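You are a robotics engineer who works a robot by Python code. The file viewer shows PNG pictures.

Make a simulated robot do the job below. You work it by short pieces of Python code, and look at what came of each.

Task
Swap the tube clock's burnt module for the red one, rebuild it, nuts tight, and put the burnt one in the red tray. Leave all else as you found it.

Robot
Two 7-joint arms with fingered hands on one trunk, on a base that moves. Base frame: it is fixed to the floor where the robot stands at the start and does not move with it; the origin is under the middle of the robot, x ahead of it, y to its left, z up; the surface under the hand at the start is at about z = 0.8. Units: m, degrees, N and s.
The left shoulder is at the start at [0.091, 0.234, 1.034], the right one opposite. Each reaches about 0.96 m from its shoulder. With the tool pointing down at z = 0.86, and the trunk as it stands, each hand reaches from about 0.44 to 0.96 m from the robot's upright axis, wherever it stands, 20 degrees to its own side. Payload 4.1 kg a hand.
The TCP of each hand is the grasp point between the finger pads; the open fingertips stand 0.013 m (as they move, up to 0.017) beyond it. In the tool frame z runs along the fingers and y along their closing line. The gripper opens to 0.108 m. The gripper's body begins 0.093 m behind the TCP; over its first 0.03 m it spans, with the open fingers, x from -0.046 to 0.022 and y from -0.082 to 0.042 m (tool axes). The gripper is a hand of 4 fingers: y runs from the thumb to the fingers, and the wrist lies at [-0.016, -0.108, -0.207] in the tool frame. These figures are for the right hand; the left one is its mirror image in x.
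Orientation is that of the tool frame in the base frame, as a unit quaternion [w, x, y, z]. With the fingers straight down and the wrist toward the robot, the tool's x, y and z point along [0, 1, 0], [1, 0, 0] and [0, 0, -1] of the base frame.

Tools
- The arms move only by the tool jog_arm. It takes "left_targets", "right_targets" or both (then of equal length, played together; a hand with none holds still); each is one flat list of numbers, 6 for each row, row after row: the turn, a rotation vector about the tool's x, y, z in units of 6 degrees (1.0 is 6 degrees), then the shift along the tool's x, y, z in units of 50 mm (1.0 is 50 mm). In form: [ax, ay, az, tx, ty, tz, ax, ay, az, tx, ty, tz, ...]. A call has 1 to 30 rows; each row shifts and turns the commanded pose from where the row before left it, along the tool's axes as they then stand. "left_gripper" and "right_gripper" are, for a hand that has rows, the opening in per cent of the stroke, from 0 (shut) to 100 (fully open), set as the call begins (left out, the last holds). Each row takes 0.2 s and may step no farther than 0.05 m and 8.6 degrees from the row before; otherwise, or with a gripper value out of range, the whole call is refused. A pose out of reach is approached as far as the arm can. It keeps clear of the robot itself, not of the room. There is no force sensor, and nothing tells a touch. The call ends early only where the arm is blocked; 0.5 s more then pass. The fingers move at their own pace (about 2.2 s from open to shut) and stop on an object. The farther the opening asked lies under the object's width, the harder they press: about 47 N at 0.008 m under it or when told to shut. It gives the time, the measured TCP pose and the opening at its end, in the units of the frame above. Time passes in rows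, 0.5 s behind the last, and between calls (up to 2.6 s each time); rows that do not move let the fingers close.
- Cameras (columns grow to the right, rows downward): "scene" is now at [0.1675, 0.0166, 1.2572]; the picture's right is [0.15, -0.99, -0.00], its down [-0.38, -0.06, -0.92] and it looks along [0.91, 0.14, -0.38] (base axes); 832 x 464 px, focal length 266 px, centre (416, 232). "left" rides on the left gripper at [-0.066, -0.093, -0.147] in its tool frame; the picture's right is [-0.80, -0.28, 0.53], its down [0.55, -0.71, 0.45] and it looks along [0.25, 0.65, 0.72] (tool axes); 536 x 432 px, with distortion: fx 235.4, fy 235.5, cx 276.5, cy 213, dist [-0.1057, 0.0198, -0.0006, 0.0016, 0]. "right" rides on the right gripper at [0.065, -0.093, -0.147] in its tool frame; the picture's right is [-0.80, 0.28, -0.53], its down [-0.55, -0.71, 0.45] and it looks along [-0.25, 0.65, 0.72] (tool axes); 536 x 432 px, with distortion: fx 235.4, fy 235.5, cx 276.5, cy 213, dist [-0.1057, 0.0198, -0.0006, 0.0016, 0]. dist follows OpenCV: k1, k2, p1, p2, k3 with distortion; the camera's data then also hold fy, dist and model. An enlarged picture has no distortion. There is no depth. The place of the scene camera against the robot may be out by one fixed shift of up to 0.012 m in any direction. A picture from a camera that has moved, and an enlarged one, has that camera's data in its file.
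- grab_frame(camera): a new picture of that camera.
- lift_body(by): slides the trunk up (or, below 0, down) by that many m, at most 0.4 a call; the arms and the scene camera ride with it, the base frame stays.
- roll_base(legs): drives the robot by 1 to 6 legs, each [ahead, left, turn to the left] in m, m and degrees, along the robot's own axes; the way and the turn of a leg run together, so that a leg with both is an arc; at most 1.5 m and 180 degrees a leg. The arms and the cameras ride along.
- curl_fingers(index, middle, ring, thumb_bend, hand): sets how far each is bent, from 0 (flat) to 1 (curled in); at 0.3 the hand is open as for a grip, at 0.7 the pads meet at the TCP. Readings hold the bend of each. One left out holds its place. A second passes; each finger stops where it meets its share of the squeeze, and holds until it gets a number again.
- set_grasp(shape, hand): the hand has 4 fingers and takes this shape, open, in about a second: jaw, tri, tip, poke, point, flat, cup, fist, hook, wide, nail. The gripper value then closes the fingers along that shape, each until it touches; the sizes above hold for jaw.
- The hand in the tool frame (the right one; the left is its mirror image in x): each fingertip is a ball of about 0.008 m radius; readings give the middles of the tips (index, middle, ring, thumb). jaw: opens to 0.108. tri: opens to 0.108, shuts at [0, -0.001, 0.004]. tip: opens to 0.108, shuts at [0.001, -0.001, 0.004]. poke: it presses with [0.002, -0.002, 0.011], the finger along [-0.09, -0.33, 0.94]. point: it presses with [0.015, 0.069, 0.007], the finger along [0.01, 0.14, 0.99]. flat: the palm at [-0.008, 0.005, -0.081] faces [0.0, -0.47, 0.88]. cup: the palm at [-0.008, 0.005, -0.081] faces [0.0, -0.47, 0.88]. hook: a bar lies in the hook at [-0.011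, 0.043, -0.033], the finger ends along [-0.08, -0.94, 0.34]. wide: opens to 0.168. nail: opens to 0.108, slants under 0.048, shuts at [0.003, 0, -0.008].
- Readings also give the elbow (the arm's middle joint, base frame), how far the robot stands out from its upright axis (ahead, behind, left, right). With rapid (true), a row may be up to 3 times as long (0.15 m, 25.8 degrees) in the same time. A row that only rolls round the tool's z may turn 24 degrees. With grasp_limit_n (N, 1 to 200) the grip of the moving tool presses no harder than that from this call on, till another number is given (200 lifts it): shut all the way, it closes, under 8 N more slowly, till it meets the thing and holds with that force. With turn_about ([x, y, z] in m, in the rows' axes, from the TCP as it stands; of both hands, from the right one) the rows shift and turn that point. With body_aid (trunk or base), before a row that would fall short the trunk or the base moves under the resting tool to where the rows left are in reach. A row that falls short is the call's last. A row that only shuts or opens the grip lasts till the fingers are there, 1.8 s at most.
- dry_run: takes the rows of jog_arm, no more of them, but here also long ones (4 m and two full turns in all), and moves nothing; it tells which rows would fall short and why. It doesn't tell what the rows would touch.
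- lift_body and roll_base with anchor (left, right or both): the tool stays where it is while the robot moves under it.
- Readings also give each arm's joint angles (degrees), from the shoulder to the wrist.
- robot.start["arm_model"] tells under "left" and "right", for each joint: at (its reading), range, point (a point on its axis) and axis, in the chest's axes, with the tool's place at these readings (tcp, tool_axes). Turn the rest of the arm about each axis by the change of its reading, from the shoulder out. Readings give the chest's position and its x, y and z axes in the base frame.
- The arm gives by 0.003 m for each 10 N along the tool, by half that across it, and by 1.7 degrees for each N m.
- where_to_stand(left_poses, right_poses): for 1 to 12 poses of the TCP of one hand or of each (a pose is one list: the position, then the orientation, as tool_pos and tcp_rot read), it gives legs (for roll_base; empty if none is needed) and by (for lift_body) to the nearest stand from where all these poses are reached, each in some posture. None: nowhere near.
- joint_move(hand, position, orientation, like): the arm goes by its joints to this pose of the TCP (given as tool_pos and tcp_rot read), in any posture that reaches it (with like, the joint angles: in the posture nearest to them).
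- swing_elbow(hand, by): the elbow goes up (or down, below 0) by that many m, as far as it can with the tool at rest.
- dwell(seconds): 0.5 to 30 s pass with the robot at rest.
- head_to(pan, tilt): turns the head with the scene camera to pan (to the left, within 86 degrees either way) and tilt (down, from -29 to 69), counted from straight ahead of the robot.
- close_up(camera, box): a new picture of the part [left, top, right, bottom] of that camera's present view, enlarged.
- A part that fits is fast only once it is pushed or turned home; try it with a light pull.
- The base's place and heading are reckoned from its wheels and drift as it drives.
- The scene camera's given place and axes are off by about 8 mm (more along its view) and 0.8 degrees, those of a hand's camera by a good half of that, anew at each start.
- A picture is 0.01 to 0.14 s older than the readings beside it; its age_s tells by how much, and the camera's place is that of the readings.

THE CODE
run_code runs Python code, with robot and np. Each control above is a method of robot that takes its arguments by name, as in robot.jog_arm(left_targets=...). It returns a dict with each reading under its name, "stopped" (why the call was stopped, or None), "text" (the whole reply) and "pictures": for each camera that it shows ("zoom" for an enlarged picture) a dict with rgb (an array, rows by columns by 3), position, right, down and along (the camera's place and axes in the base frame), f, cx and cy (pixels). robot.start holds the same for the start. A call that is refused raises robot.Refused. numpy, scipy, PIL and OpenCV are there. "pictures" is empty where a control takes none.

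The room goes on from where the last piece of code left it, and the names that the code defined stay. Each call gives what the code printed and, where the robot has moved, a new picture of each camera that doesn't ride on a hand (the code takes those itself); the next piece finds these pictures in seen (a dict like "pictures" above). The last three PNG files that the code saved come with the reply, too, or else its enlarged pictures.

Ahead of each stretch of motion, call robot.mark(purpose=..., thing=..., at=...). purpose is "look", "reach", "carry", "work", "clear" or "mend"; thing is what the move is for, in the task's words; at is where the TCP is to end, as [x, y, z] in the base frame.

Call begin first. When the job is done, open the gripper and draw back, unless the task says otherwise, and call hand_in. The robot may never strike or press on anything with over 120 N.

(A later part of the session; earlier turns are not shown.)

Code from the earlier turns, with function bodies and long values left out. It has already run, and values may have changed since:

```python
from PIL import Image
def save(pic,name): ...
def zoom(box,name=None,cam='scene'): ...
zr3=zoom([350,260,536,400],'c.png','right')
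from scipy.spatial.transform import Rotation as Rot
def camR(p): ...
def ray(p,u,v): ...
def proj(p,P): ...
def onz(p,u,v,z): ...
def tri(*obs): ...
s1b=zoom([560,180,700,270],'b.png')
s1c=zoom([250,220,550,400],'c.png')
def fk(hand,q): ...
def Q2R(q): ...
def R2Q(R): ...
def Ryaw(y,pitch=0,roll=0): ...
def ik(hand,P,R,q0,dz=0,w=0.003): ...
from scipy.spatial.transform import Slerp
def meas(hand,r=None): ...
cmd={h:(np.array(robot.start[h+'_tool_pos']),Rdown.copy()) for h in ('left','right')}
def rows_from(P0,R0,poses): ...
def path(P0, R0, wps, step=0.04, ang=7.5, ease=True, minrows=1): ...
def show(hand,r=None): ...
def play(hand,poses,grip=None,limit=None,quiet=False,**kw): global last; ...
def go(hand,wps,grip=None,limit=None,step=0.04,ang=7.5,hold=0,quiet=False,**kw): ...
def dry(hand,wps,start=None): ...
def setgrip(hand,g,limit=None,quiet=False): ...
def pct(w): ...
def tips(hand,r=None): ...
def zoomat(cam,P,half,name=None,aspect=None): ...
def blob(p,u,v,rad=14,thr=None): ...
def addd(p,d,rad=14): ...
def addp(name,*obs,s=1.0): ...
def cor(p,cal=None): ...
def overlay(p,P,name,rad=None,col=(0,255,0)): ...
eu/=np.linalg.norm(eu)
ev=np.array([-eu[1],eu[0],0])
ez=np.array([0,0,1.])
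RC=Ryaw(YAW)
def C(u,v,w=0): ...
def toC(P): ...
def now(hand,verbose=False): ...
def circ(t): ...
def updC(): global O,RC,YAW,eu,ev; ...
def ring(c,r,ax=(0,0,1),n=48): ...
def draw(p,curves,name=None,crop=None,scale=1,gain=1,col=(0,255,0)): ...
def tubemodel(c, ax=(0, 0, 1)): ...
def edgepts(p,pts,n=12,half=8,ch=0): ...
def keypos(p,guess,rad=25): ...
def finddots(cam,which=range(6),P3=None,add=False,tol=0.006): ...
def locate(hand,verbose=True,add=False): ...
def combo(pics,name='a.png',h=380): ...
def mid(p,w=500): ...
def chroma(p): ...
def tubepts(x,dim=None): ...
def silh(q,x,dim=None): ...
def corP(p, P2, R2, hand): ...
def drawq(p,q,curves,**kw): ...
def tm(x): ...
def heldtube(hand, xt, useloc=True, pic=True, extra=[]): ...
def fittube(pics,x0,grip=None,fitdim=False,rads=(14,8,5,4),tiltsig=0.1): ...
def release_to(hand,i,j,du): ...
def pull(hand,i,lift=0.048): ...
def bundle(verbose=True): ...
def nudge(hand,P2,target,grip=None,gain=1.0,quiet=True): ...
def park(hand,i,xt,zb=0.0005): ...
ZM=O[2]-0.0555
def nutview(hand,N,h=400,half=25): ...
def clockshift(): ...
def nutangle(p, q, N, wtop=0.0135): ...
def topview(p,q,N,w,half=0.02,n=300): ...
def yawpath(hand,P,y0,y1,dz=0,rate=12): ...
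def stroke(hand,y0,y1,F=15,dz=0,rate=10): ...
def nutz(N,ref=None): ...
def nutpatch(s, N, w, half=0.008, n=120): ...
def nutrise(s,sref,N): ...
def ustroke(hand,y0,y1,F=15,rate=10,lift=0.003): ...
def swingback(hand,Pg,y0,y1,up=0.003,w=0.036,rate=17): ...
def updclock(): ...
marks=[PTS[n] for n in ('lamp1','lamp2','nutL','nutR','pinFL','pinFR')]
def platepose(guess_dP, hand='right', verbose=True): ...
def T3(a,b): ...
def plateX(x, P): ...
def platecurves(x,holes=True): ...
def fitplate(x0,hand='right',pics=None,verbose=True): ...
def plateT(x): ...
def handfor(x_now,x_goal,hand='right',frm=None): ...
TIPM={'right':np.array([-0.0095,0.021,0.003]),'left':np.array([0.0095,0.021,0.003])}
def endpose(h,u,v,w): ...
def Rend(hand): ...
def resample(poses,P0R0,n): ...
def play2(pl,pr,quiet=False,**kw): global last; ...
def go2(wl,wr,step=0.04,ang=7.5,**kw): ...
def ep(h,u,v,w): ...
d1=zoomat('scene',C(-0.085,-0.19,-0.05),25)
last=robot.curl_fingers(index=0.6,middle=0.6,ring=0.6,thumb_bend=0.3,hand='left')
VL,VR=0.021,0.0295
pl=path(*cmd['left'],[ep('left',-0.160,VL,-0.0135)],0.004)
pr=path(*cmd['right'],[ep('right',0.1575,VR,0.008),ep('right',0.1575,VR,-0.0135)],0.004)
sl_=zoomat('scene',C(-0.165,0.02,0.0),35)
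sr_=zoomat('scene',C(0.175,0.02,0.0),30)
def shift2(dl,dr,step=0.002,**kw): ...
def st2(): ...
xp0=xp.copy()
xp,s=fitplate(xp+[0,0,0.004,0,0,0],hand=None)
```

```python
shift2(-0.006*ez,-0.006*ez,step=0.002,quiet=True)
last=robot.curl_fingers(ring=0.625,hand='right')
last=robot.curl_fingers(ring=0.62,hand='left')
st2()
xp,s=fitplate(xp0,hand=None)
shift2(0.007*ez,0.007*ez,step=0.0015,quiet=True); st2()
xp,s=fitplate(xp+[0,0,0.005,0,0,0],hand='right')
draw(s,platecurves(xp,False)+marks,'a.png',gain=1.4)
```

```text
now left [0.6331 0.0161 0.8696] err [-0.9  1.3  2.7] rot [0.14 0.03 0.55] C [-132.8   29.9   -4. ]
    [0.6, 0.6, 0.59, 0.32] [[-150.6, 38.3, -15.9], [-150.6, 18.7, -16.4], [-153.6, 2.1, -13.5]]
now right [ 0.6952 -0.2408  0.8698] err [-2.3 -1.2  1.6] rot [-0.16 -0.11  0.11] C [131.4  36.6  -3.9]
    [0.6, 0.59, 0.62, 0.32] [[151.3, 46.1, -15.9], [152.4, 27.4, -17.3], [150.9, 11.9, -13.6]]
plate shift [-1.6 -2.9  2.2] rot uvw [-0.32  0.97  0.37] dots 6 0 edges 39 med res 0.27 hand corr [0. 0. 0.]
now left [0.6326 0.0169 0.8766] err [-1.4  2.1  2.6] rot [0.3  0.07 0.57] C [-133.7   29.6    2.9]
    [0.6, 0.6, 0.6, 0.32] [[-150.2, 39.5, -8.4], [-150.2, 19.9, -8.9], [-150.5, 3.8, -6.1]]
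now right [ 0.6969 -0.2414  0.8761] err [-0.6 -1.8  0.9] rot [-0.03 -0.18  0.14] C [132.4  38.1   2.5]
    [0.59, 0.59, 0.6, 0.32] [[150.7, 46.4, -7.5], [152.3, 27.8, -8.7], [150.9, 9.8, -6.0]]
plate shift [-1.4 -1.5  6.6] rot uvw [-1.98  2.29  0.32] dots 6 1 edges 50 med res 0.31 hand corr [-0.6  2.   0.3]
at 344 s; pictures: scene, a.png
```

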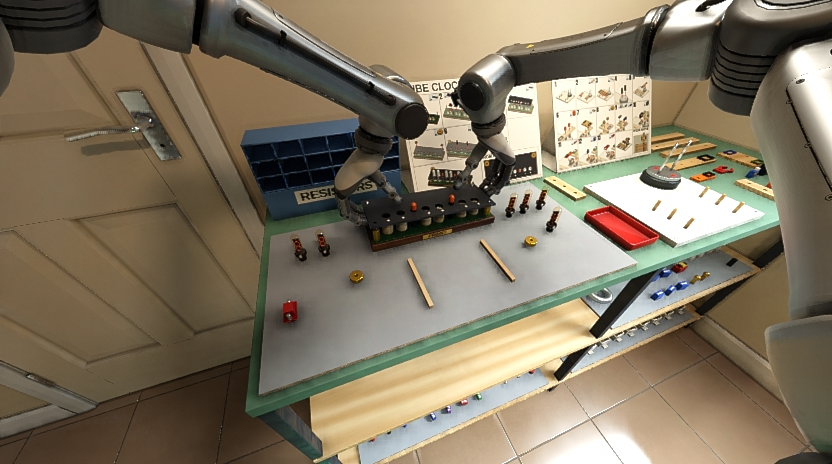

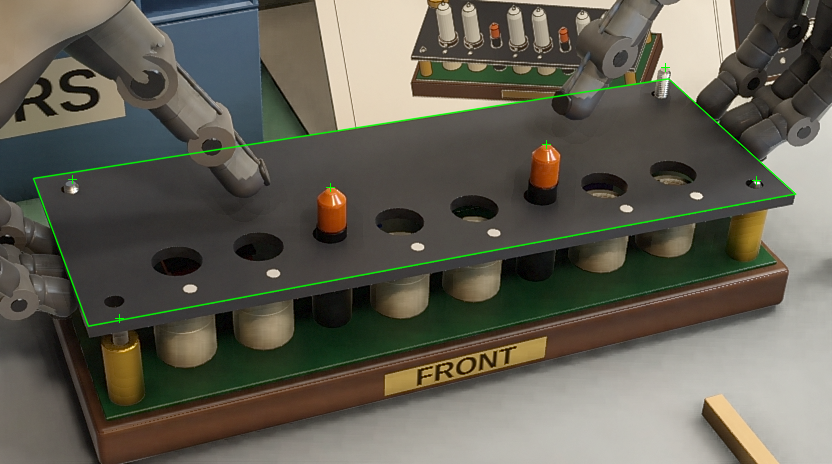

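```python
P,R=cmd['right']
go('right',[(P+0.001*eu-0.002*ez,R),(P+0.001*eu-0.0085*ez,R),(P-0.003*eu-0.0115*ez,R),(P-0.0075*eu-0.012*ez,R)],step=0.0025,quiet=True)
st2()
shift2(0.004*eu-0.001*ez,0.0105*ez,step=0.002,quiet=True); st2()
xp,s=fitplate(np.array([-0.001,-0.002,0.012,np.radians(-2),0,0]),hand='right')
draw(s,platecurves(xp,False)+marks,'a.png',gain=1.4)
```

```text
now left [0.6324 0.0169 0.8767] err [-1.6  2.1  2.7] rot [0.31 0.02 0.54] C [-133.7   29.3    3.1]
    [0.6, 0.6, 0.62, 0.32] [[-150.4, 38.0, -9.1], [-150.3, 19.7, -8.8], [-149.1, 4.2, -5.2]]
now right [ 0.6964 -0.2341  0.8628] err [ 0.5 -1.8 -0.4] rot [-0.03 -0.17  0.16] C [125.1  39.2 -10.8]
    [0.59, 0.6, 0.61, 0.32] [[143.3, 46.7, -22.5], [142.5, 27.8, -21.9], [144.3, 10.9, -20.3]]
now left [0.6337 0.0139 0.8739] err [-1.1  3.   0.9] rot [0.24 0.04 0.5 ] C [-130.5   30.     0.2]
    [0.59, 0.6, 0.6, 0.32] [[-147.7, 38.2, -9.9], [-147.2, 20.1, -10.3], [-148.8, 1.4, -8.1]]
now right [ 0.6951 -0.2346  0.8739] err [-0.8 -2.3  0.3] rot [-0.03 -0.16  0.05] C [125.3  37.9   0.3]
    [0.61, 0.6, 0.62, 0.32] [[141.6, 45.2, -10.5], [143.8, 28.0, -10.8], [143.8, 9.8, -7.4]]
plate shift [-0.1 -0.6 13.2] rot uvw [-1.95 -0.5   0.25] dots 6 1 edges 46 med res 0.39 hand corr [-0.3  2.7  0.1]
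at 350 s; pictures: scene, a.png
```

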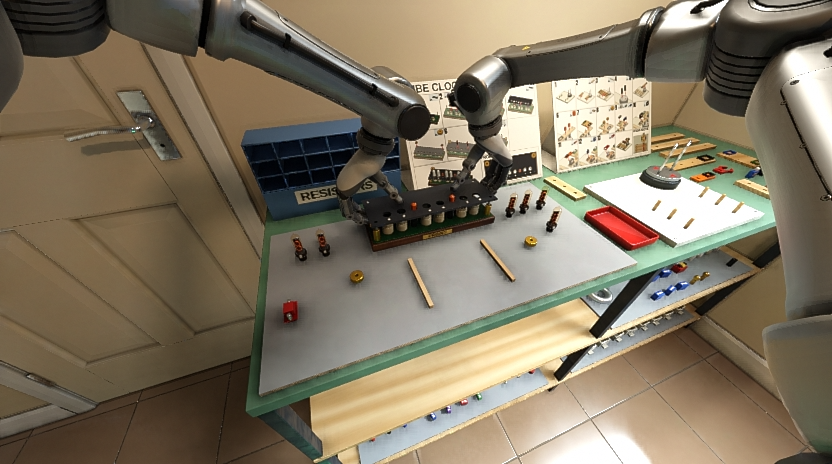

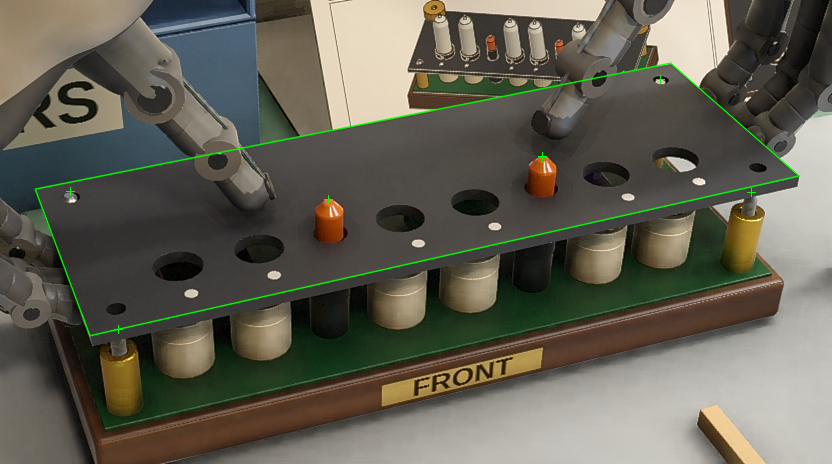

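```python
shift2(0.032*ez,0.032*ez,step=0.004,quiet=True); st2()
xp,s=fitplate(xp+[0,0,0.032,0,0,0],hand='right')
LIFT=dict(left=cmd['left'],right=cmd['right'],xp=xp.copy())
s=zoom([350,150,510,258]); s['cam']='scene'
draw(s,platecurves(xp,False)+marks,'a.png',gain=1.4)
```

```text
now left [0.6343 0.0123 0.9064] err [-0.5  1.4  1.5] rot [0.13 0.03 0.6 ] C [-128.8   30.2   32.8]
    [0.6, 0.6, 0.63, 0.32] [[-146.5, 38.3, 22.7], [-146.6, 18.9, 21.5], [-144.7, 2.9, 24.6]]
now right [ 0.6951 -0.2343  0.9059] err [-0.8 -2.   0.2] rot [-0.03 -0.12  0.05] C [125.   37.9  32.2]
    [0.61, 0.6, 0.62, 0.32] [[143.7, 47.7, 23.1], [144.1, 28.0, 22.4], [144.1, 9.8, 25.8]]
plate shift [-2.6 -1.2 45.9] rot uvw [-5.94  0.64  1.01] dots 6 1 edges 48 med res 0.26 hand corr [-0.5  2.1  0.3]
at 353 s; pictures: scene, a.png
```

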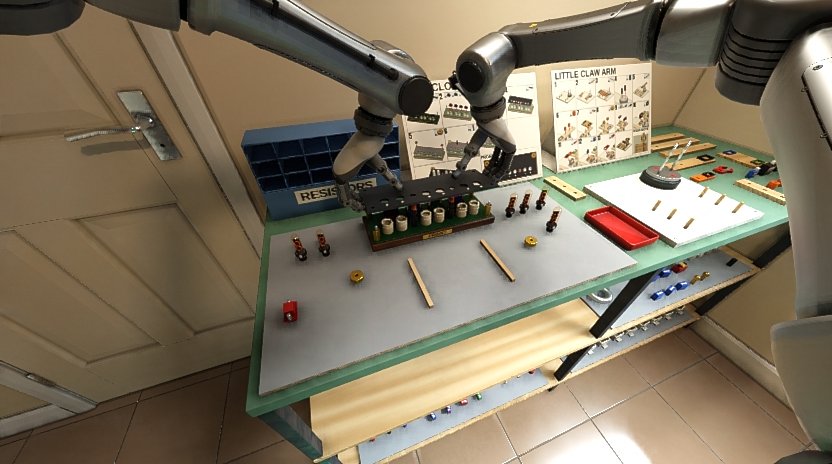

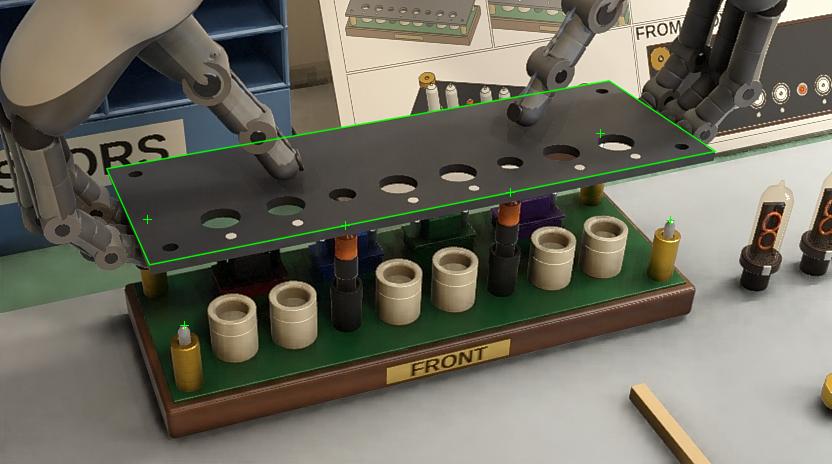

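```python
def rigid2(d,rv=(0,0,0),about=None,frm=None):
    frm=frm or cmd; B=np.array([eu,ev,ez]).T; dR=B@Rot.from_rotvec(rv,degrees=True).as_matrix()@B.T; out={}
    for h in ('left','right'):
        P,R=frm[h]; c=about if about is not None else P+R@TIPM[h]
        out[h]=(c+dR@(P-c)+B@np.array(d),dR@R)
    return out
def path2(ws,steps,ang=4):
    # same row count for both hands in every leg
    pl,pr=[],[]; cur=dict(cmd)
    for k,(w,st) in enumerate(zip(ws,steps)):
        d=max(np.linalg.norm(w[h][0]-cur[h][0]) for h in cur)/st; a=max(np.degrees(Rot.from_matrix(w[h][1]@cur[h][1].T).magnitude()) for h in cur)/ang
        n=int(np.ceil(max(d,a,1))); wt=np.ones(n)
        if n>=4: wt=np.r_[0.35,0.75,np.ones(n-2),0.75,0.35]
        s=np.cumsum(wt)/wt.sum()
        for h,lst in (('left',pl),('right',pr)):
            sl=Slerp([0,1],Rot.from_matrix([cur[h][1],w[h][1]])); lst+=[(cur[h][0]+(w[h][0]-cur[h][0])*t,sl(min(t,1)).as_matrix()) for t in s]
        cur=w
    return pl,pr
w1=rigid2([-0.028,-0.15,0.003],(4,0,0)); w2=rigid2([-0.032,-0.186,-0.02],(4,0,0)); w3=rigid2([-0.032,-0.186,-0.069],(4,0,0)); w4=rigid2([-0.032,-0.186,-0.078],(4,0,0))
pl,pr=path2([w1,w2,w3,w4],[0.025,0.02,0.02,0.01]); print(len(pl))
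d=robot.dry_run(left_targets=rows_from(*cmd['left'],pl),right_targets=rows_from(*cmd['right'],pr))['text']; print(d)
if d.startswith('every'):
    robot.mark(purpose='carry',thing='cover plate, onto the two dowels',at=w4['right'][0].tolist())
    pl,pr=path2([w1,w2,w3],[0.018,0.014,0.01]); play2(pl,pr); st2()
    xp,s=fitplate(xp*[1,1,1,0,1,1]+[-0.032,-0.186,-0.069,np.radians(-2),0,0],hand=None)
    s=zoomat('scene',C(-0.033,-0.165,-0.03),150); draw(s,platecurves(xp,False),'a.png',gain=1.2)
```

```text
16
left hand would fall short: row 15, 16 (row 15: the arm would meet the robot's body; short by 0.005 m and 0.0 degrees; another posture of the arm reaches the last pose; with body_aid the robot looks for a place from which the rows are in reach)
left fingertips at the last pose, as now bent (base frame): [[0.45, 0.024, 0.819], [0.432, 0.02, 0.818], [0.416, 0.014, 0.821], [0.448, -0.056, 0.845]]
right fingertips at the last pose, as now bent (base frame): [[0.519, -0.26, 0.818], [0.501, -0.262, 0.817], [0.483, -0.265, 0.819], [0.484, -0.186, 0.845]]
at 353 s; pictures: scene
```

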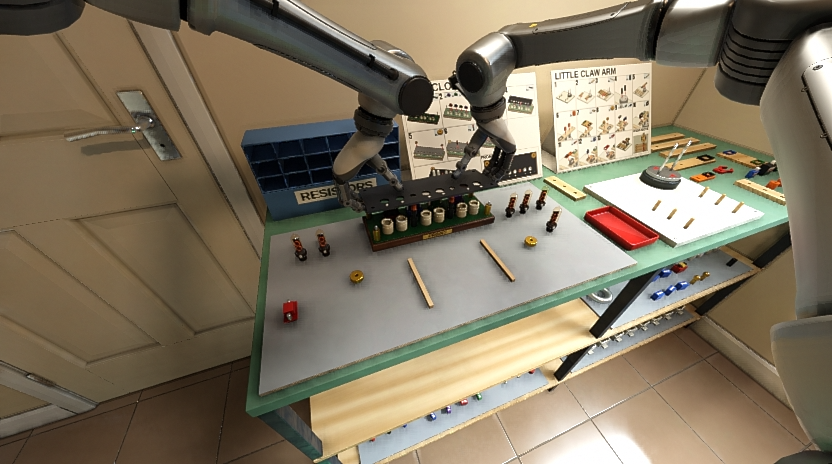

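```python
def variant(du,dv,roll,dal):
    ws=[rigid2(d,(roll,0,0)) for d in ([du+0.004,dv+0.036,0.003],[du,dv,-0.02],[du,dv,-0.069],[du,dv,-0.080])]
    for w in ws:
        w['left']=rigid2([0,0,0],(0,-dal,0),frm=w)['left']
    return ws
for du,dv,roll,dal in ((-0.032,-0.186,4,4),(-0.036,-0.186,4,0),(-0.032,-0.186,2,0),(-0.034,-0.186,3,3),(-0.032,-0.186,4,7)):
    ws=variant(du,dv,roll,dal); pl,pr=path2(ws,[0.025,0.02,0.02,0.01])
    d=robot.dry_run(left_targets=rows_from(*cmd['left'],pl),right_targets=rows_from(*cmd['right'],pr))['text']; print(du,dv,roll,dal,d.split('\n')[0][:130], np.round(ws[-1]['left'][1][:,2]@np.array([eu,ev,ez]).T,2))
Image.fromarray(np.zeros((8,8,3),np.uint8)).save('a.png')
```

```text
-0.032 -0.186 4 4 left hand would fall short: row 17 (row 17: the arm would meet the robot's body; short by 0.004 m and 0.0 degrees; another posture [ 0.37  0.12 -0.92]
-0.036 -0.186 4 0 left hand would fall short: row 15, 16, 17 (row 15: the arm would meet the robot's body; short by 0.003 m and 0.0 degrees; another [ 0.31  0.12 -0.94]
-0.032 -0.186 2 0 left hand would fall short: row 17 (row 17: the arm would meet the robot's body; short by 0.006 m and 0.0 degrees; another posture [ 0.31  0.08 -0.95]
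-0.034 -0.186 3 3 every row is in reach [ 0.36  0.1  -0.93]
-0.032 -0.186 4 7 every row is in reach [ 0.42  0.12 -0.9 ]
at 353 s; pictures: scene, a.png
```

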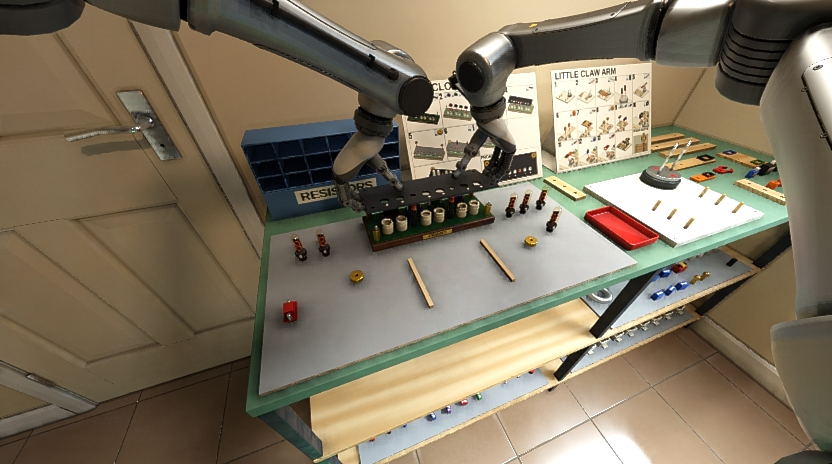

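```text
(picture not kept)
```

```python
ws=variant(-0.034,-0.186,3,3)
robot.mark(purpose='carry',thing='cover plate, onto the two dowels',at=ws[3]['right'][0].tolist())
pl,pr=path2(ws[:3],[0.018,0.014,0.01]); play2(pl,pr); st2()
xp,s=fitplate(xp*[1,1,1,0,1,1]+[-0.034,-0.186,-0.069,np.radians(-3),0,0],hand=None)
s=zoomat('scene',C(-0.033,-0.165,-0.03),150); draw(s,platecurves(xp,False),'a.png',gain=1.2)
```

```text
left t 357.8 P [0.4435 0.0048 0.8392] err mm [-1.7 -0.7  1.8] rot err [0.12 0.28 0.32] open 0.069 stop None
   tips [[-0.0091, 0.0207, 0.004], [0.0103, 0.021, 0.0041], [0.0264, 0.0168, 0.0014], [0.0071, -0.0611, 0.0022]] q [156.4, 10.0, -131.5, 125.5, 154.0, -34.5, 173.0] chest [0.0028, -0.0027, 1.0191]
right t 357.8 P [ 0.5058 -0.2389  0.836 ] err mm [-0.6 -0.7 -1.2] rot err [ 0.24  0.14 -0.01] open 0.0694 stop None
   tips [[0.0108, 0.0213, 0.004], [-0.0101, 0.0205, 0.0039], [-0.0277, 0.0193, 0.0008], [-0.0075, -0.0608, 0.0022]] q [112.9, 69.7, -113.1, 117.9, -88.7, 75.5, -36.1] chest [0.0028, -0.0027, 1.0191]
now left [0.4437 0.0055 0.8398] err [-1.5  0.   2.3] rot [0.25 0.16 0.34] C [-162.2 -157.5  -33.9]
    [0.6, 0.6, 0.63, 0.32] [[-179.6, -147.9, -44.6], [-179.6, -167.2, -46.7], [-176.5, -183.6, -44.4]]
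now right [ 0.5061 -0.24    0.8373] err [-0.3 -1.8  0.2] rot [ 0.12  0.13 -0.08] C [  90.9 -148.1  -36.4]
    [0.6, 0.6, 0.62, 0.32] [[108.8, -136.4, -47.0], [108.0, -157.2, -48.8], [107.9, -175.0, -47.3]]
plate shift [ -41.  -192.7  -20.2] rot uvw [-1.23 -0.06  2.83] dots 6 0 edges 31 med res 1.72 hand corr [0. 0. 0.]
at 360 s; pictures: scene, a.png
```

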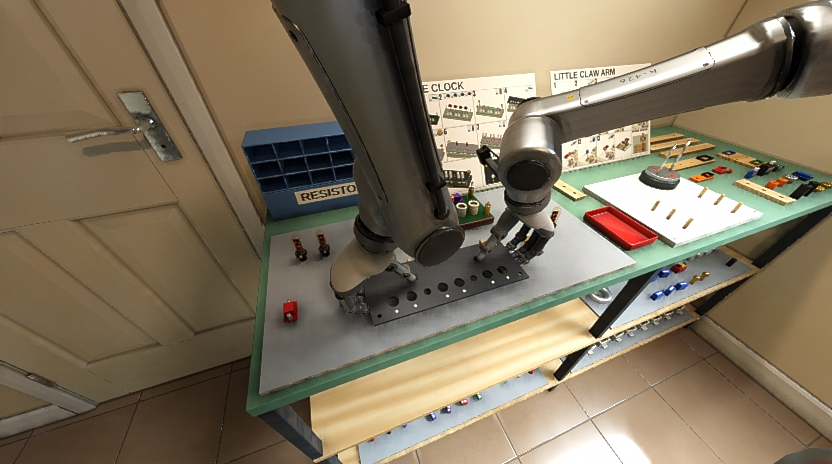

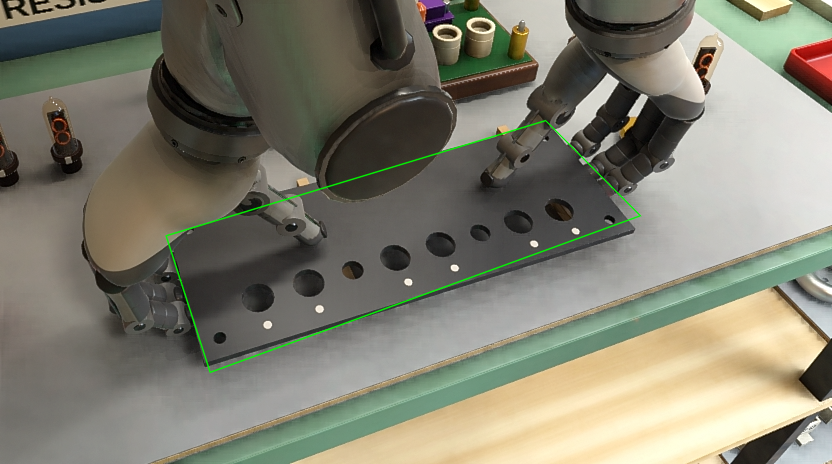

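```python
shift2(-0.0088*ez,-0.0065*ez,step=0.003,quiet=True); st2()
DOWN=dict(left=cmd['left'],right=cmd['right'])
robot.mark(purpose='clear',thing='cover plate',at=(cmd['right'][0]+0.018*eu).tolist())
shift2(-0.018*eu,0.018*eu,step=0.002,quiet=True); st2()
s=zoomat('scene',C(-0.033,-0.165,-0.04),150); save(s,'a.png')
```

```text
now left [0.4438 0.0081 0.8332] err [-1.4  2.5  4.5] rot [0.18 0.19 0.31] C [-164.7 -156.9  -40.5]
    [0.62, 0.6, 0.63, 0.32] [[-179.0, -146.0, -50.4], [-180.0, -165.4, -53.3], [-177.4, -181.8, -49.5]]
now right [ 0.5072 -0.2416  0.832 ] err [ 0.8 -3.4  1.3] rot [ 0.12  0.05 -0.05] C [  92.8 -147.4  -41.7]
    [0.6, 0.6, 0.62, 0.32] [[110.0, -138.4, -49.5], [109.4, -157.5, -51.7], [108.2, -175.8, -50.2]]
now left [0.4402 0.0251 0.8319] err [-1.2  1.9  3.3] rot [0.25 0.17 0.42] C [-182.  -156.8  -41.8]
    [0.59, 0.6, 0.63, 0.32] [[-198.4, -148.2, -54.7], [-199.0, -166.4, -55.1], [-196.4, -182.8, -51.3]]
now right [ 0.5109 -0.2587  0.8318] err [ 0.7 -2.9  1.2] rot [ 0.12  0.14 -0.05] C [ 110.3 -147.3  -41.8]
    [0.6, 0.6, 0.62, 0.32] [[127.2, -138.5, -52.3], [126.6, -157.6, -54.5], [126.5, -175.8, -52.6]]
at 364 s; pictures: scene, a.png
```

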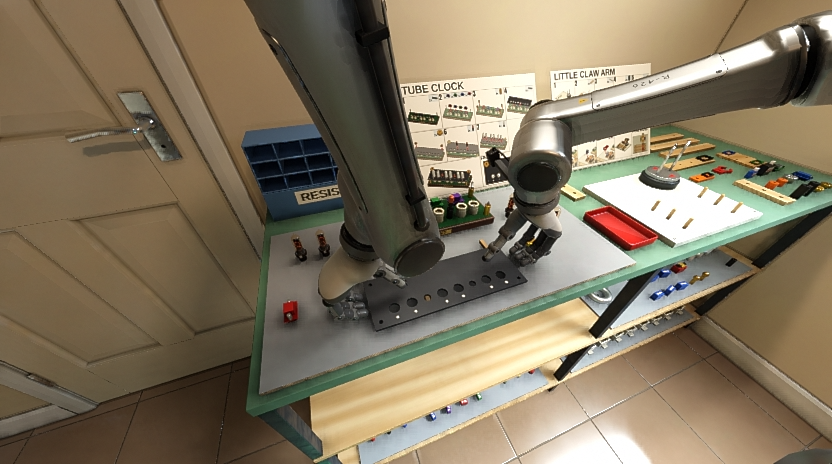

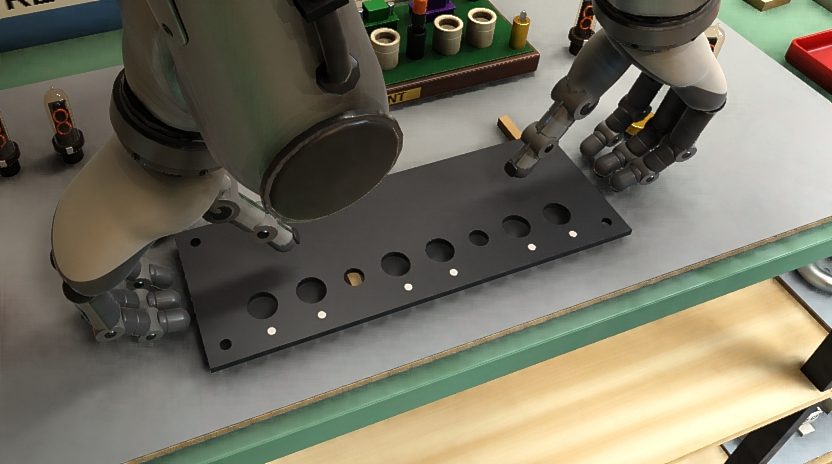

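```python
OUT=dict(left=cmd['left'],right=cmd['right'])
Pl,Rl=cmd['left']; Pr,Rr=cmd['right']
M0=np.array([0.436,0.157,0.84])
wl=[(Pl-0.003*eu+0.03*ez,Rl,0.015),(Pl-0.02*eu+0.075*ez,Rl),(M0+[0,0,0.07],Ryaw(102))]
wr=[(Pr+0.003*eu+0.03*ez,Rr,0.015),(Pr+0.11*ez,Ryaw(-65,10)),(C(0.03,-0.04,0.075),Ryaw(-25)),(C(-0.075,0.04,0.06),RC)]
pl=path(*cmd['left'],wl); pr=path(*cmd['right'],wr); pl=pl+[pl[-1]]*(len(pr)-len(pl))
d=robot.dry_run(left_targets=rows_from(*cmd['left'],pl),right_targets=rows_from(*cmd['right'],pr))['text']; print(len(pl),d.split('\n')[0])
if d.startswith('every'):
    robot.mark(purpose='reach',thing='burnt module',at=C(-0.085,0.04,-0.01).tolist())
    play2(pl,pr)
    s=zoomat('scene',C(-0.05,0.03,-0.02),50); z=zoomat('right',C(-0.08,0.04,-0.02),55)
    sM,zM=s,z
    combo([draw(s,[],gain=1.5),draw(z,[],gain=1.5)],h=434)
```

```text
18 every row is in reach
left t 367.8 P [0.4332 0.1606 0.9136] err mm [-2.8  3.6  3.6] rot err [-0.02  0.23  0.29] open 0.0688 stop None
   tips [[-0.0079, 0.0208, 0.0057], [0.0103, 0.021, 0.0041], [0.0262, 0.0168, -0.0001], [0.0071, -0.0611, 0.0022]] q [155.5, 26.1, -137.3, 129.7, 143.9, -63.1, 167.1] chest [0.0036, 0.0001, 1.0182]
right t 367.8 P [ 0.6528 -0.0397  0.9331] err mm [-2.4 -1.4 -0.6] rot err [-0.18  0.14  0.38] open 0.0692 stop None
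   tips [[0.0091, 0.021, 0.0035], [-0.0101, 0.0205, 0.0039], [-0.028, 0.0193, 0.0003], [-0.0064, -0.0612, 0.0023]] q [113.3, 50.0, -98.2, 92.7, -93.2, 55.9, -121.3] chest [0.0036, 0.0001, 1.0182]
at 368 s; pictures: scene, a.png
```

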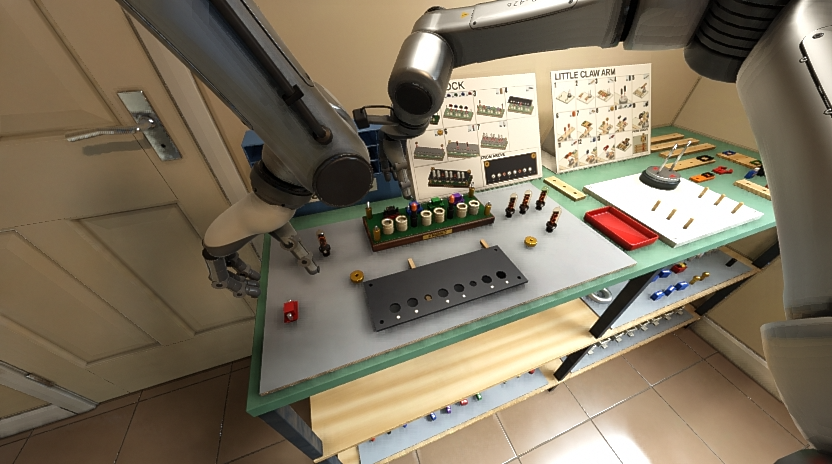

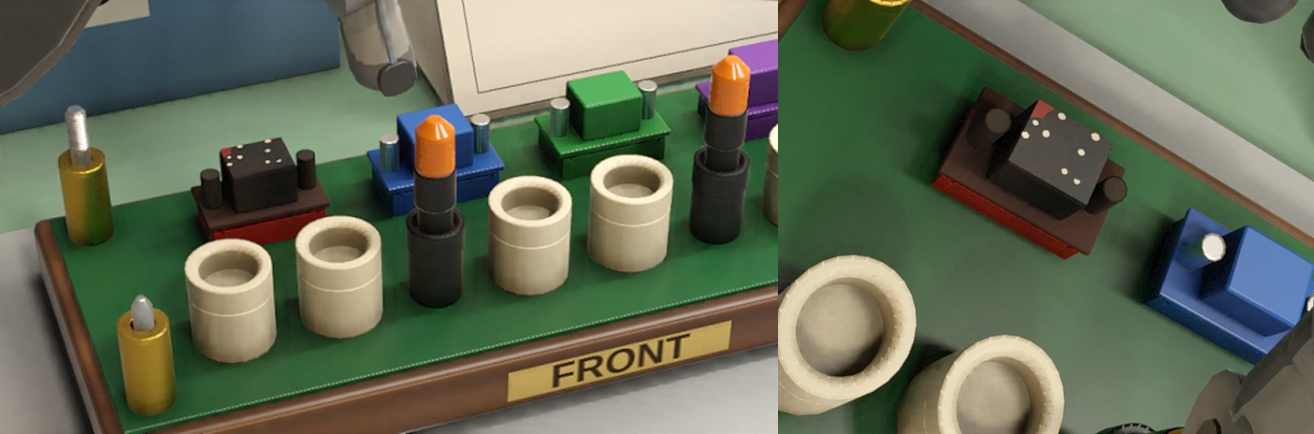

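```python
sM=zoomat('scene',C(-0.08,0.045,-0.02),20); zM=zoomat('right',C(-0.08,0.047,-0.02),35)
Image.fromarray(np.hstack([draw(sM,[],gain=1.8,crop=(166,0,666,434)),draw(zM,[],gain=1.8)])).save('a.png')
sR=zoomat('scene',[0.436,0.157,0.828],25); zR=zoomat('left',[0.436,0.157,0.828],40)
Image.fromarray(np.hstack([draw(sR,[],gain=1.4,crop=(166,0,666,434)),draw(zR,[],gain=1.4)])).save('b.png')
```

```text
at 368 s; pictures: a.png, b.png
```

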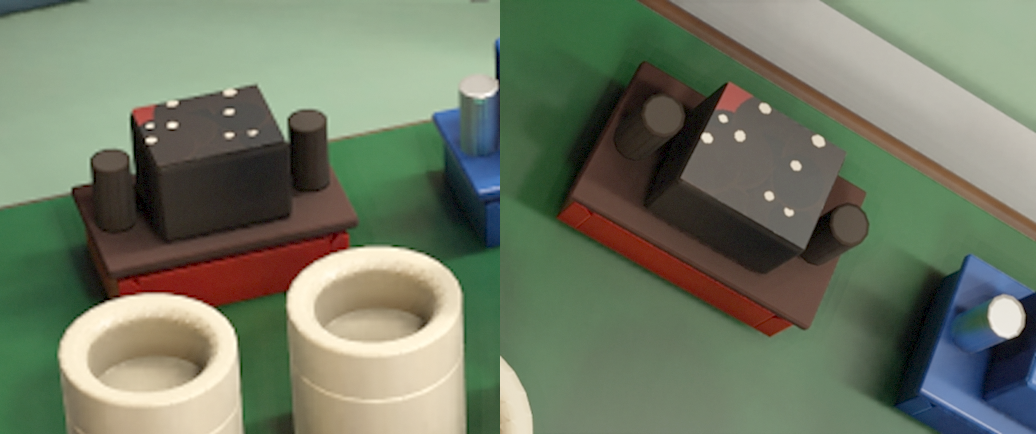

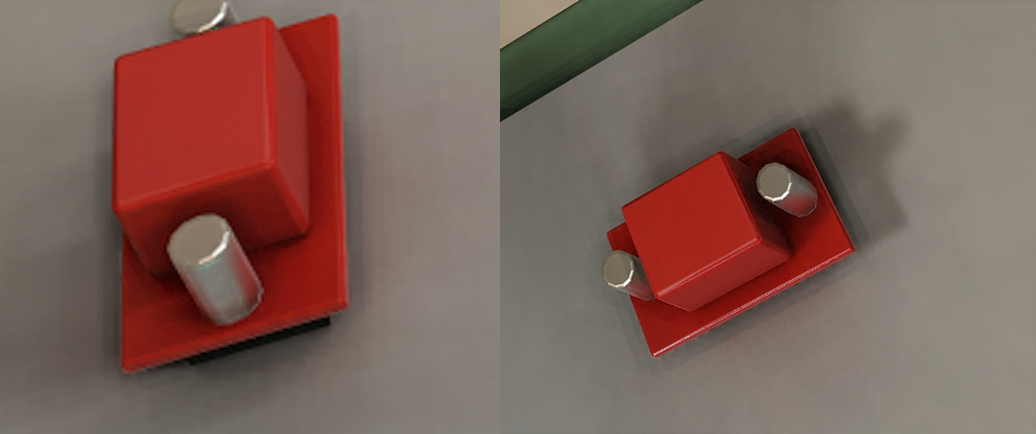

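```python
def t2(s,a,z,b_):
    X,e=tri((cor(s),a[0]+166+.5,a[1]+.5),(cor(z),b_[0]-500+.5,b_[1]+.5)); return X,e
BM={}
for n,a,b_ in (('topBL',(131,108),(728,82)),('topBR',(257,85),(845,151)),('topFR',(287,141),(803,249)),('topFL',(152,168),(681,178)),('pcbFL',(105,275),(572,196)),('pcbFR',(359,219),(809,328)),('pcbBL',(73,187),(643,62)),('postL',(109,161),(664,117)),('postR',(309,121),(849,224)),('blkFL',(165,240),(647,207)),('spot',(229,112),(796,165))):
    X,e=t2(sM,a,zM,b_); BM[n]=X; print(n,np.round(toC(X)*1000,1),e[0])
RM={}
for n,a,b_ in (('top far-left',(115,57),(722,151)),('top far-right',(271,17),(761,239)),('top near-right',(273,163),(656,294)),('top near-left',(113,207),(622,209)),('pcb far-right',(336,13),(854,249)),('pcb near-right',(347,306),(653,355)),('pcb near-left',(122,370),(607,232)),('post near',(197,238),(619,268)),('post far',(200,11),(775,182))):
    X,e=t2(sR,a,zR,b_); RM[n]=X; print(n,X,np.round(toC(X)*1000,1),e[0])
Image.fromarray(np.zeros((8,8,3),np.uint8)).save('a.png')
```

```text
topBL [-94.5  53.2  -6.2] 0.0002
topBR [-75.5  53.7  -7. ] 0.0003
topFR [-75.3  38.6  -6.9] 0.0003
topFL [-94.7  38.6  -6.7] 0.0003
pcbFL [-103.6   35.4  -21.4] 0.0003
pcbFR [-66.   35.5 -20.9] 0.0002
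pcbBL [-103.6   56.4  -20.4] 0.0003
postL [-99.6  45.8  -9.3] 0.0001
postR [-70.   46.2  -9.7] 0.0003
blkFL [-94.1  38.4 -19.7] 0.0
spot [-81.1  48.2  -6.7] 0.0001
top far-left [0.4417 0.1675 0.8421] [-321.  -125.4  -31.6] 0.0002
top far-right [0.445  0.1527 0.8419] [-305.9 -125.4  -31.8] 0.0005
top near-right [0.4265 0.1487 0.842 ] [-305.9 -144.3  -31.6] 0.0006
top near-left [0.4231 0.1632 0.8422] [-320.7 -144.6  -31.5] 0.0002
pcb far-right [0.4547 0.1516 0.8286] [-302.7 -116.2  -45.1] 0.0004
pcb near-right [0.4179 0.1436 0.8279] [-302.6 -153.8  -45.8] 0.0006
pcb near-left [0.4132 0.1647 0.828 ] [-324.2 -153.9  -45.6] 0.0004
post near [0.4199 0.155  0.8399] [-313.4 -149.5  -33.8] 0.0003
post far [0.4484 0.1612 0.8397] [-313.5 -120.3  -33.9] 0.0004
at 368 s; pictures: a.png
```

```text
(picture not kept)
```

```python
MB=C(-0.085,0.046,-0.0208)   # centre of the module's board top, seated
GM=MB+[0,0,0.0045]
robot.mark(purpose='reach',thing='burnt module',at=GM.tolist())
last=robot.set_grasp(shape='tri',hand='right')
b=np.array([-0.001,-0.0003,0.0003])
go('right',[(GM+[0,0,0.028]-b,RC)],grip=pct(0.022),step=0.007)
P2,R2=now('right',1)
z=zoomat('right',MB+[0,0,0.014],50); s=zoomat('scene',MB+[0,0,0.025],25)
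# place of the hand against the module, from the block's spot
print('pred spot',proj(cor(z),BM['spot']),'pred corners',np.round(proj(cor(z),np.array([BM[k] for k in ('topFL','topFR','topBR','topBL')]))))
combo([draw(s,[BM[k] for k in BM],gain=1.6,crop=(166,0,666,464)),draw(z,[BM[k] for k in BM],gain=1.6)],h=400)
```

```text
right t 370.9 P [ 0.6577 -0.0287  0.8873] err mm [-2.2 -1.8  2.2] rot err [0.07 0.09 0.22] open 0.022 stop None
   tips [[0.0095, 0.017, 0.0045], [-0.0097, 0.0179, 0.0042], [-0.0271, -0.0071, -0.0593], [0.0004, -0.0182, 0.0023]] q [110.7, 46.7, -100.5, 92.6, -97.9, 52.6, -116.3] chest [0.0046, 0.0003, 1.0193]
now right [ 0.6581 -0.0291  0.888 ] err [-1.8 -2.2  3. ] rot [0.22 0.06 0.15] C [-83.3  44.8  14.4]
pred spot [288.8011 204.1875] pred corners [[196. 213.]
 [299. 275.]
 [327. 193.]
 [232. 135.]]
at 371 s; pictures: scene, a.png
```

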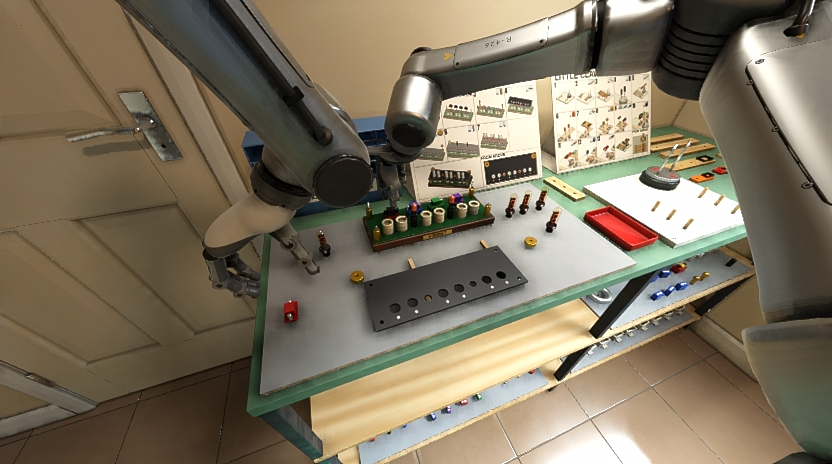

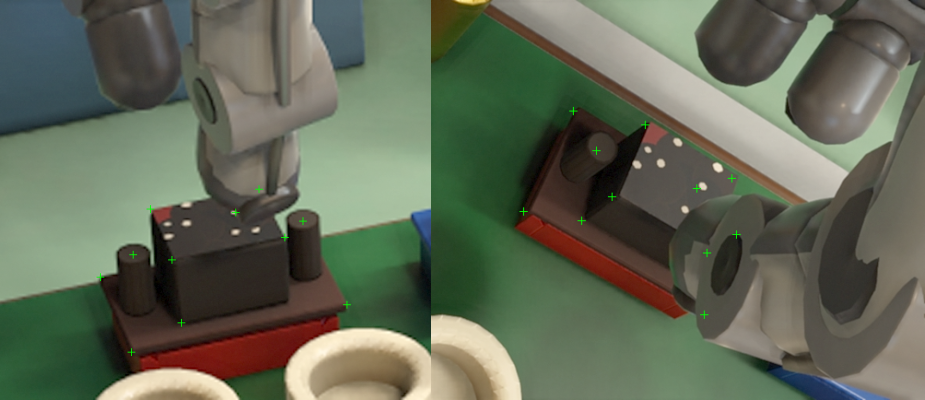

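```python
P=cmd['right'][0]+(C(-0.085,0.046,-0.0163)-C(-0.0842,0.0447,0.0135))
go('right',[(P+[0,0,0.015],RC),(P,RC)],step=0.008,quiet=True); now('right',1)
r=setgrip('right',0,limit=18); P2,R2=now('right',1); print(np.round(toC(tips('right'))*1000,1))
z=zoomat('right',MB+[0,0,0.008],50); s=zoomat('scene',MB+[0,0,0.012],25)
combo([draw(s,[BM[k] for k in BM],gain=1.6,crop=(166,0,666,464)),draw(z,[BM[k] for k in BM],gain=1.6)],h=400)
```

```text
now right [ 0.6603 -0.026   0.8577] err [-0.8 -0.1  2.4] rot [0.19 0.15 0.1 ] C [-85.9  47.6 -16. ]
right t 373.4 P [ 0.6595 -0.0265  0.8552] err mm [-1.5 -0.6 -0.1] rot err [0.16 0.02 0.22] open 0.0109 stop None
   tips [[0.0099, 0.0111, 0.0044], [-0.0089, 0.012, 0.0042], [-0.027, -0.0069, -0.0652], [-0.0005, -0.0139, 0.0034]] q [108.5, 45.1, -101.3, 92.8, -101.6, 51.1, -113.1] chest [0.0049, 0.0003, 1.0192]
now right [ 0.6601 -0.026   0.8562] err [-1.  -0.2  0.9] rot [ 0.18 -0.02  0.06] C [-85.9  47.4 -17.5]
[[-95.5  57.8 -22.8]
 [-76.7  58.7 -22.7]
 [-58.4  39.9  46.7]
 [-85.   32.8 -21.9]]
at 373 s; pictures: scene, a.png
```

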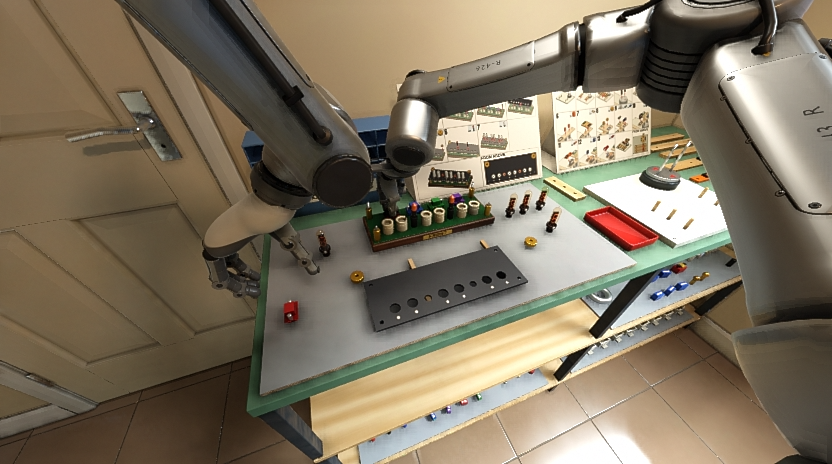

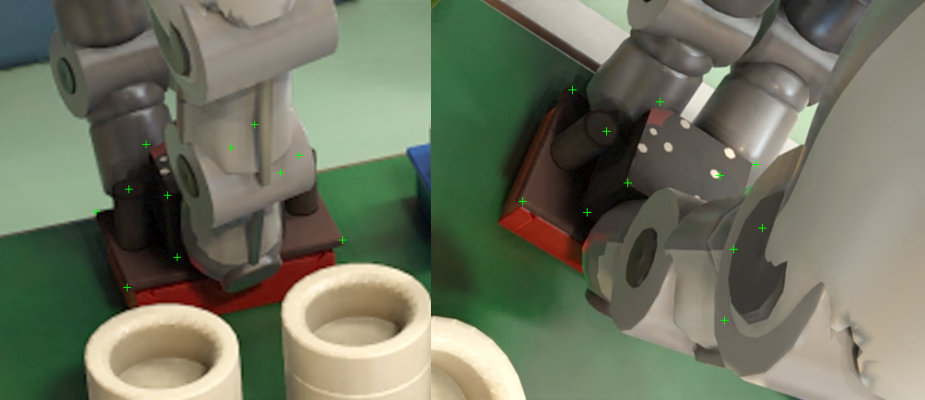

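```python
P=cmd['right'][0].copy()
robot.mark(purpose='work',thing='pull the burnt module out of its socket',at=(P+[0,0,0.03]).tolist())
go('right',[(P+[0,0,0.007],RC)],step=0.002); now('right',1)
z=zoomat('right',MB+[0,0,0.008],50); s=zoomat('scene',C(-0.07,0.02,-0.015),45)
combo([draw(s,[BM[k] for k in BM]+marks,gain=1.6),draw(z,[BM[k] for k in BM],gain=1.6)],h=400)
```

```text
right t 374.9 P [ 0.6603 -0.0273  0.8634] err mm [-0.7 -1.4  1.1] rot err [0.   0.   0.22] open 0.0101 stop None
   tips [[0.009, 0.01, 0.004], [-0.0089, 0.0134, 0.0042], [-0.0272, -0.0048, -0.0704], [0.0004, -0.0136, 0.003]] q [108.8, 45.6, -101.0, 92.6, -100.6, 51.4, -114.2] chest [0.0044, 0.0004, 1.0193]
now right [ 0.6604 -0.0272  0.8632] err [-0.6 -1.4  0.9] rot [ 0.14 -0.04  0.21] C [-84.7  47.5 -10.5]
at 375 s; pictures: scene, a.png
```

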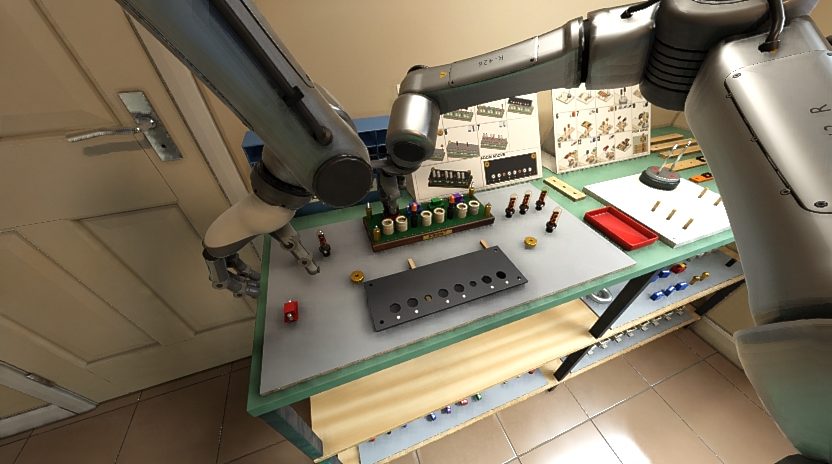

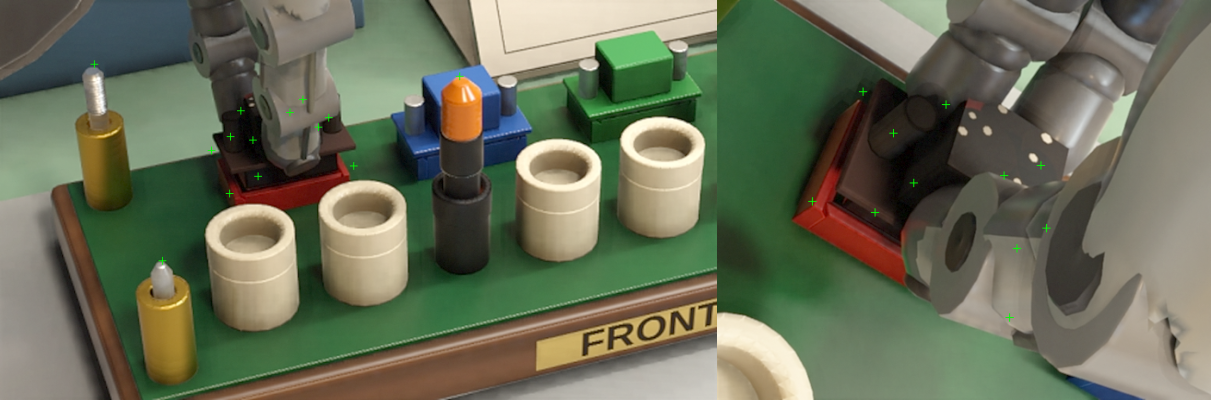

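```python
tc=np.array([tri((cor(s1b),*a),(cor(zr3),*b_))[0] for a,b_ in (((425,337),(80,299)),((564,290),(150,306)),((190,166),(55,113)))]); print(tc)
TR=(tc[1]+tc[2])/2; print('tray centre',TR)
Rt=Ryaw(-12)
wp=[(P+[0,0,0.02],RC,0.01),(P+[0,0,0.075],RC,0.025),(np.r_[(P*0.3+TR*0.7)[:2],0.935],Ryaw(-8)),(np.r_[TR[:2],0.90],Rt),(np.r_[TR[:2],0.852],Rt,0.02)]
print(dry('right',wp).split('\n')[0])
robot.mark(purpose='carry',thing='burnt module, into the red tray',at=[TR[0],TR[1],0.831])
go('right',wp); now('right',1)
z=zoomat('right',np.r_[TR[:2],0.825],110); s=zoomat('scene',np.r_[TR[:2],0.83],60)
zT,sT=z,s
Image.fromarray(np.hstack([draw(s,[],gain=1.3,crop=(116,0,716,434)),draw(z,[],gain=1.3)])).save('a.png')
```

```text
[[ 0.5    -0.5248  0.8383]
 [ 0.5218 -0.6092  0.8347]
 [ 0.6276 -0.5059  0.8328]]
tray centre [ 0.5747 -0.5576  0.8338]
every row is in reach
right t 380.2 P [ 0.5767 -0.5602  0.8498] err mm [ 2.  -2.6 -2.2] rot err [0.09 0.07 0.55] open 0.0115 stop None
   tips [[0.009, 0.01, 0.004], [-0.0109, 0.013, 0.004], [-0.0272, -0.0048, -0.0704], [-0.0002, -0.0142, 0.0024]] q [95.4, 103.4, -108.9, 92.7, -85.5, 39.6, -159.1] chest [0.003, -0.0021, 1.019]
now right [ 0.5757 -0.5601  0.8511] err [ 1.  -2.5 -0.9] rot [0.13 0.08 0.34] C [ 418.5 -147.2  -22.6]
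at 380 s; pictures: scene, a.png
```

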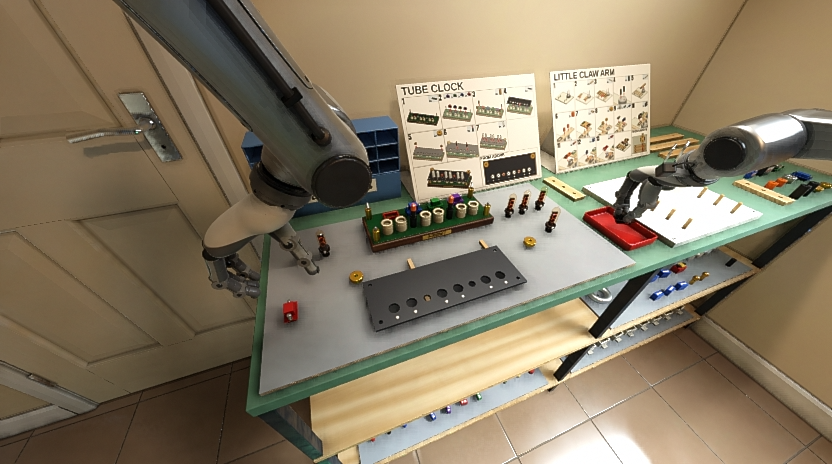

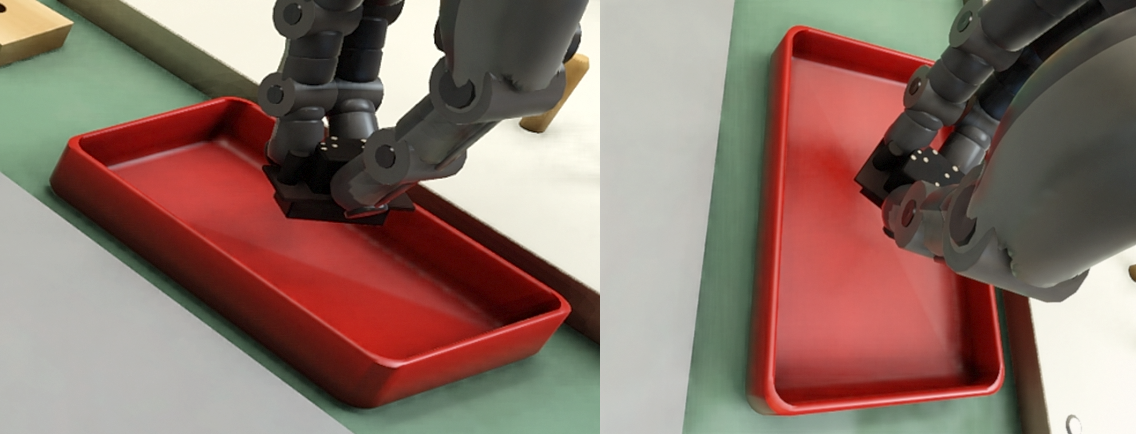

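```python
for a,b_ in (((505,322),(962,372)),((72,140),(792,30)),((568,305),(1000,385))):
    print(tri((cor(sT),a[0]+116,a[1]),(cor(zT),b_[0]-600,b_[1])))
P=cmd['right'][0].copy(); T=P.copy(); T[2]=0.8165+0.0138+0.0008
go('right',[(T+[0,0,0.005],Rt,0.008),(T,Rt,0.003)],quiet=True); now('right',1)
z=zoomat('right',np.r_[TR[:2],0.825],60); s=zoomat('scene',np.r_[TR[:2],0.825],30)
combo([draw(s,[],gain=1.3,crop=(116,0,716,434)),draw(z,[],gain=1.3)],h=330)
```

```text
(array([ 0.5286, -0.603 ,  0.8221]), [0.0017, 0.0017])
(array([ 0.6282, -0.5097,  0.8313]), [0.0008, 0.0008])
(array([ 0.5248, -0.6137,  0.8319]), [0.0001, 0.0001])
now right [ 0.5764 -0.5597  0.8316] err [ 1.7 -2.1  0.5] rot [0.09 0.05 0.36] C [ 418.3 -146.5  -42.1]
at 382 s; pictures: scene, a.png
```

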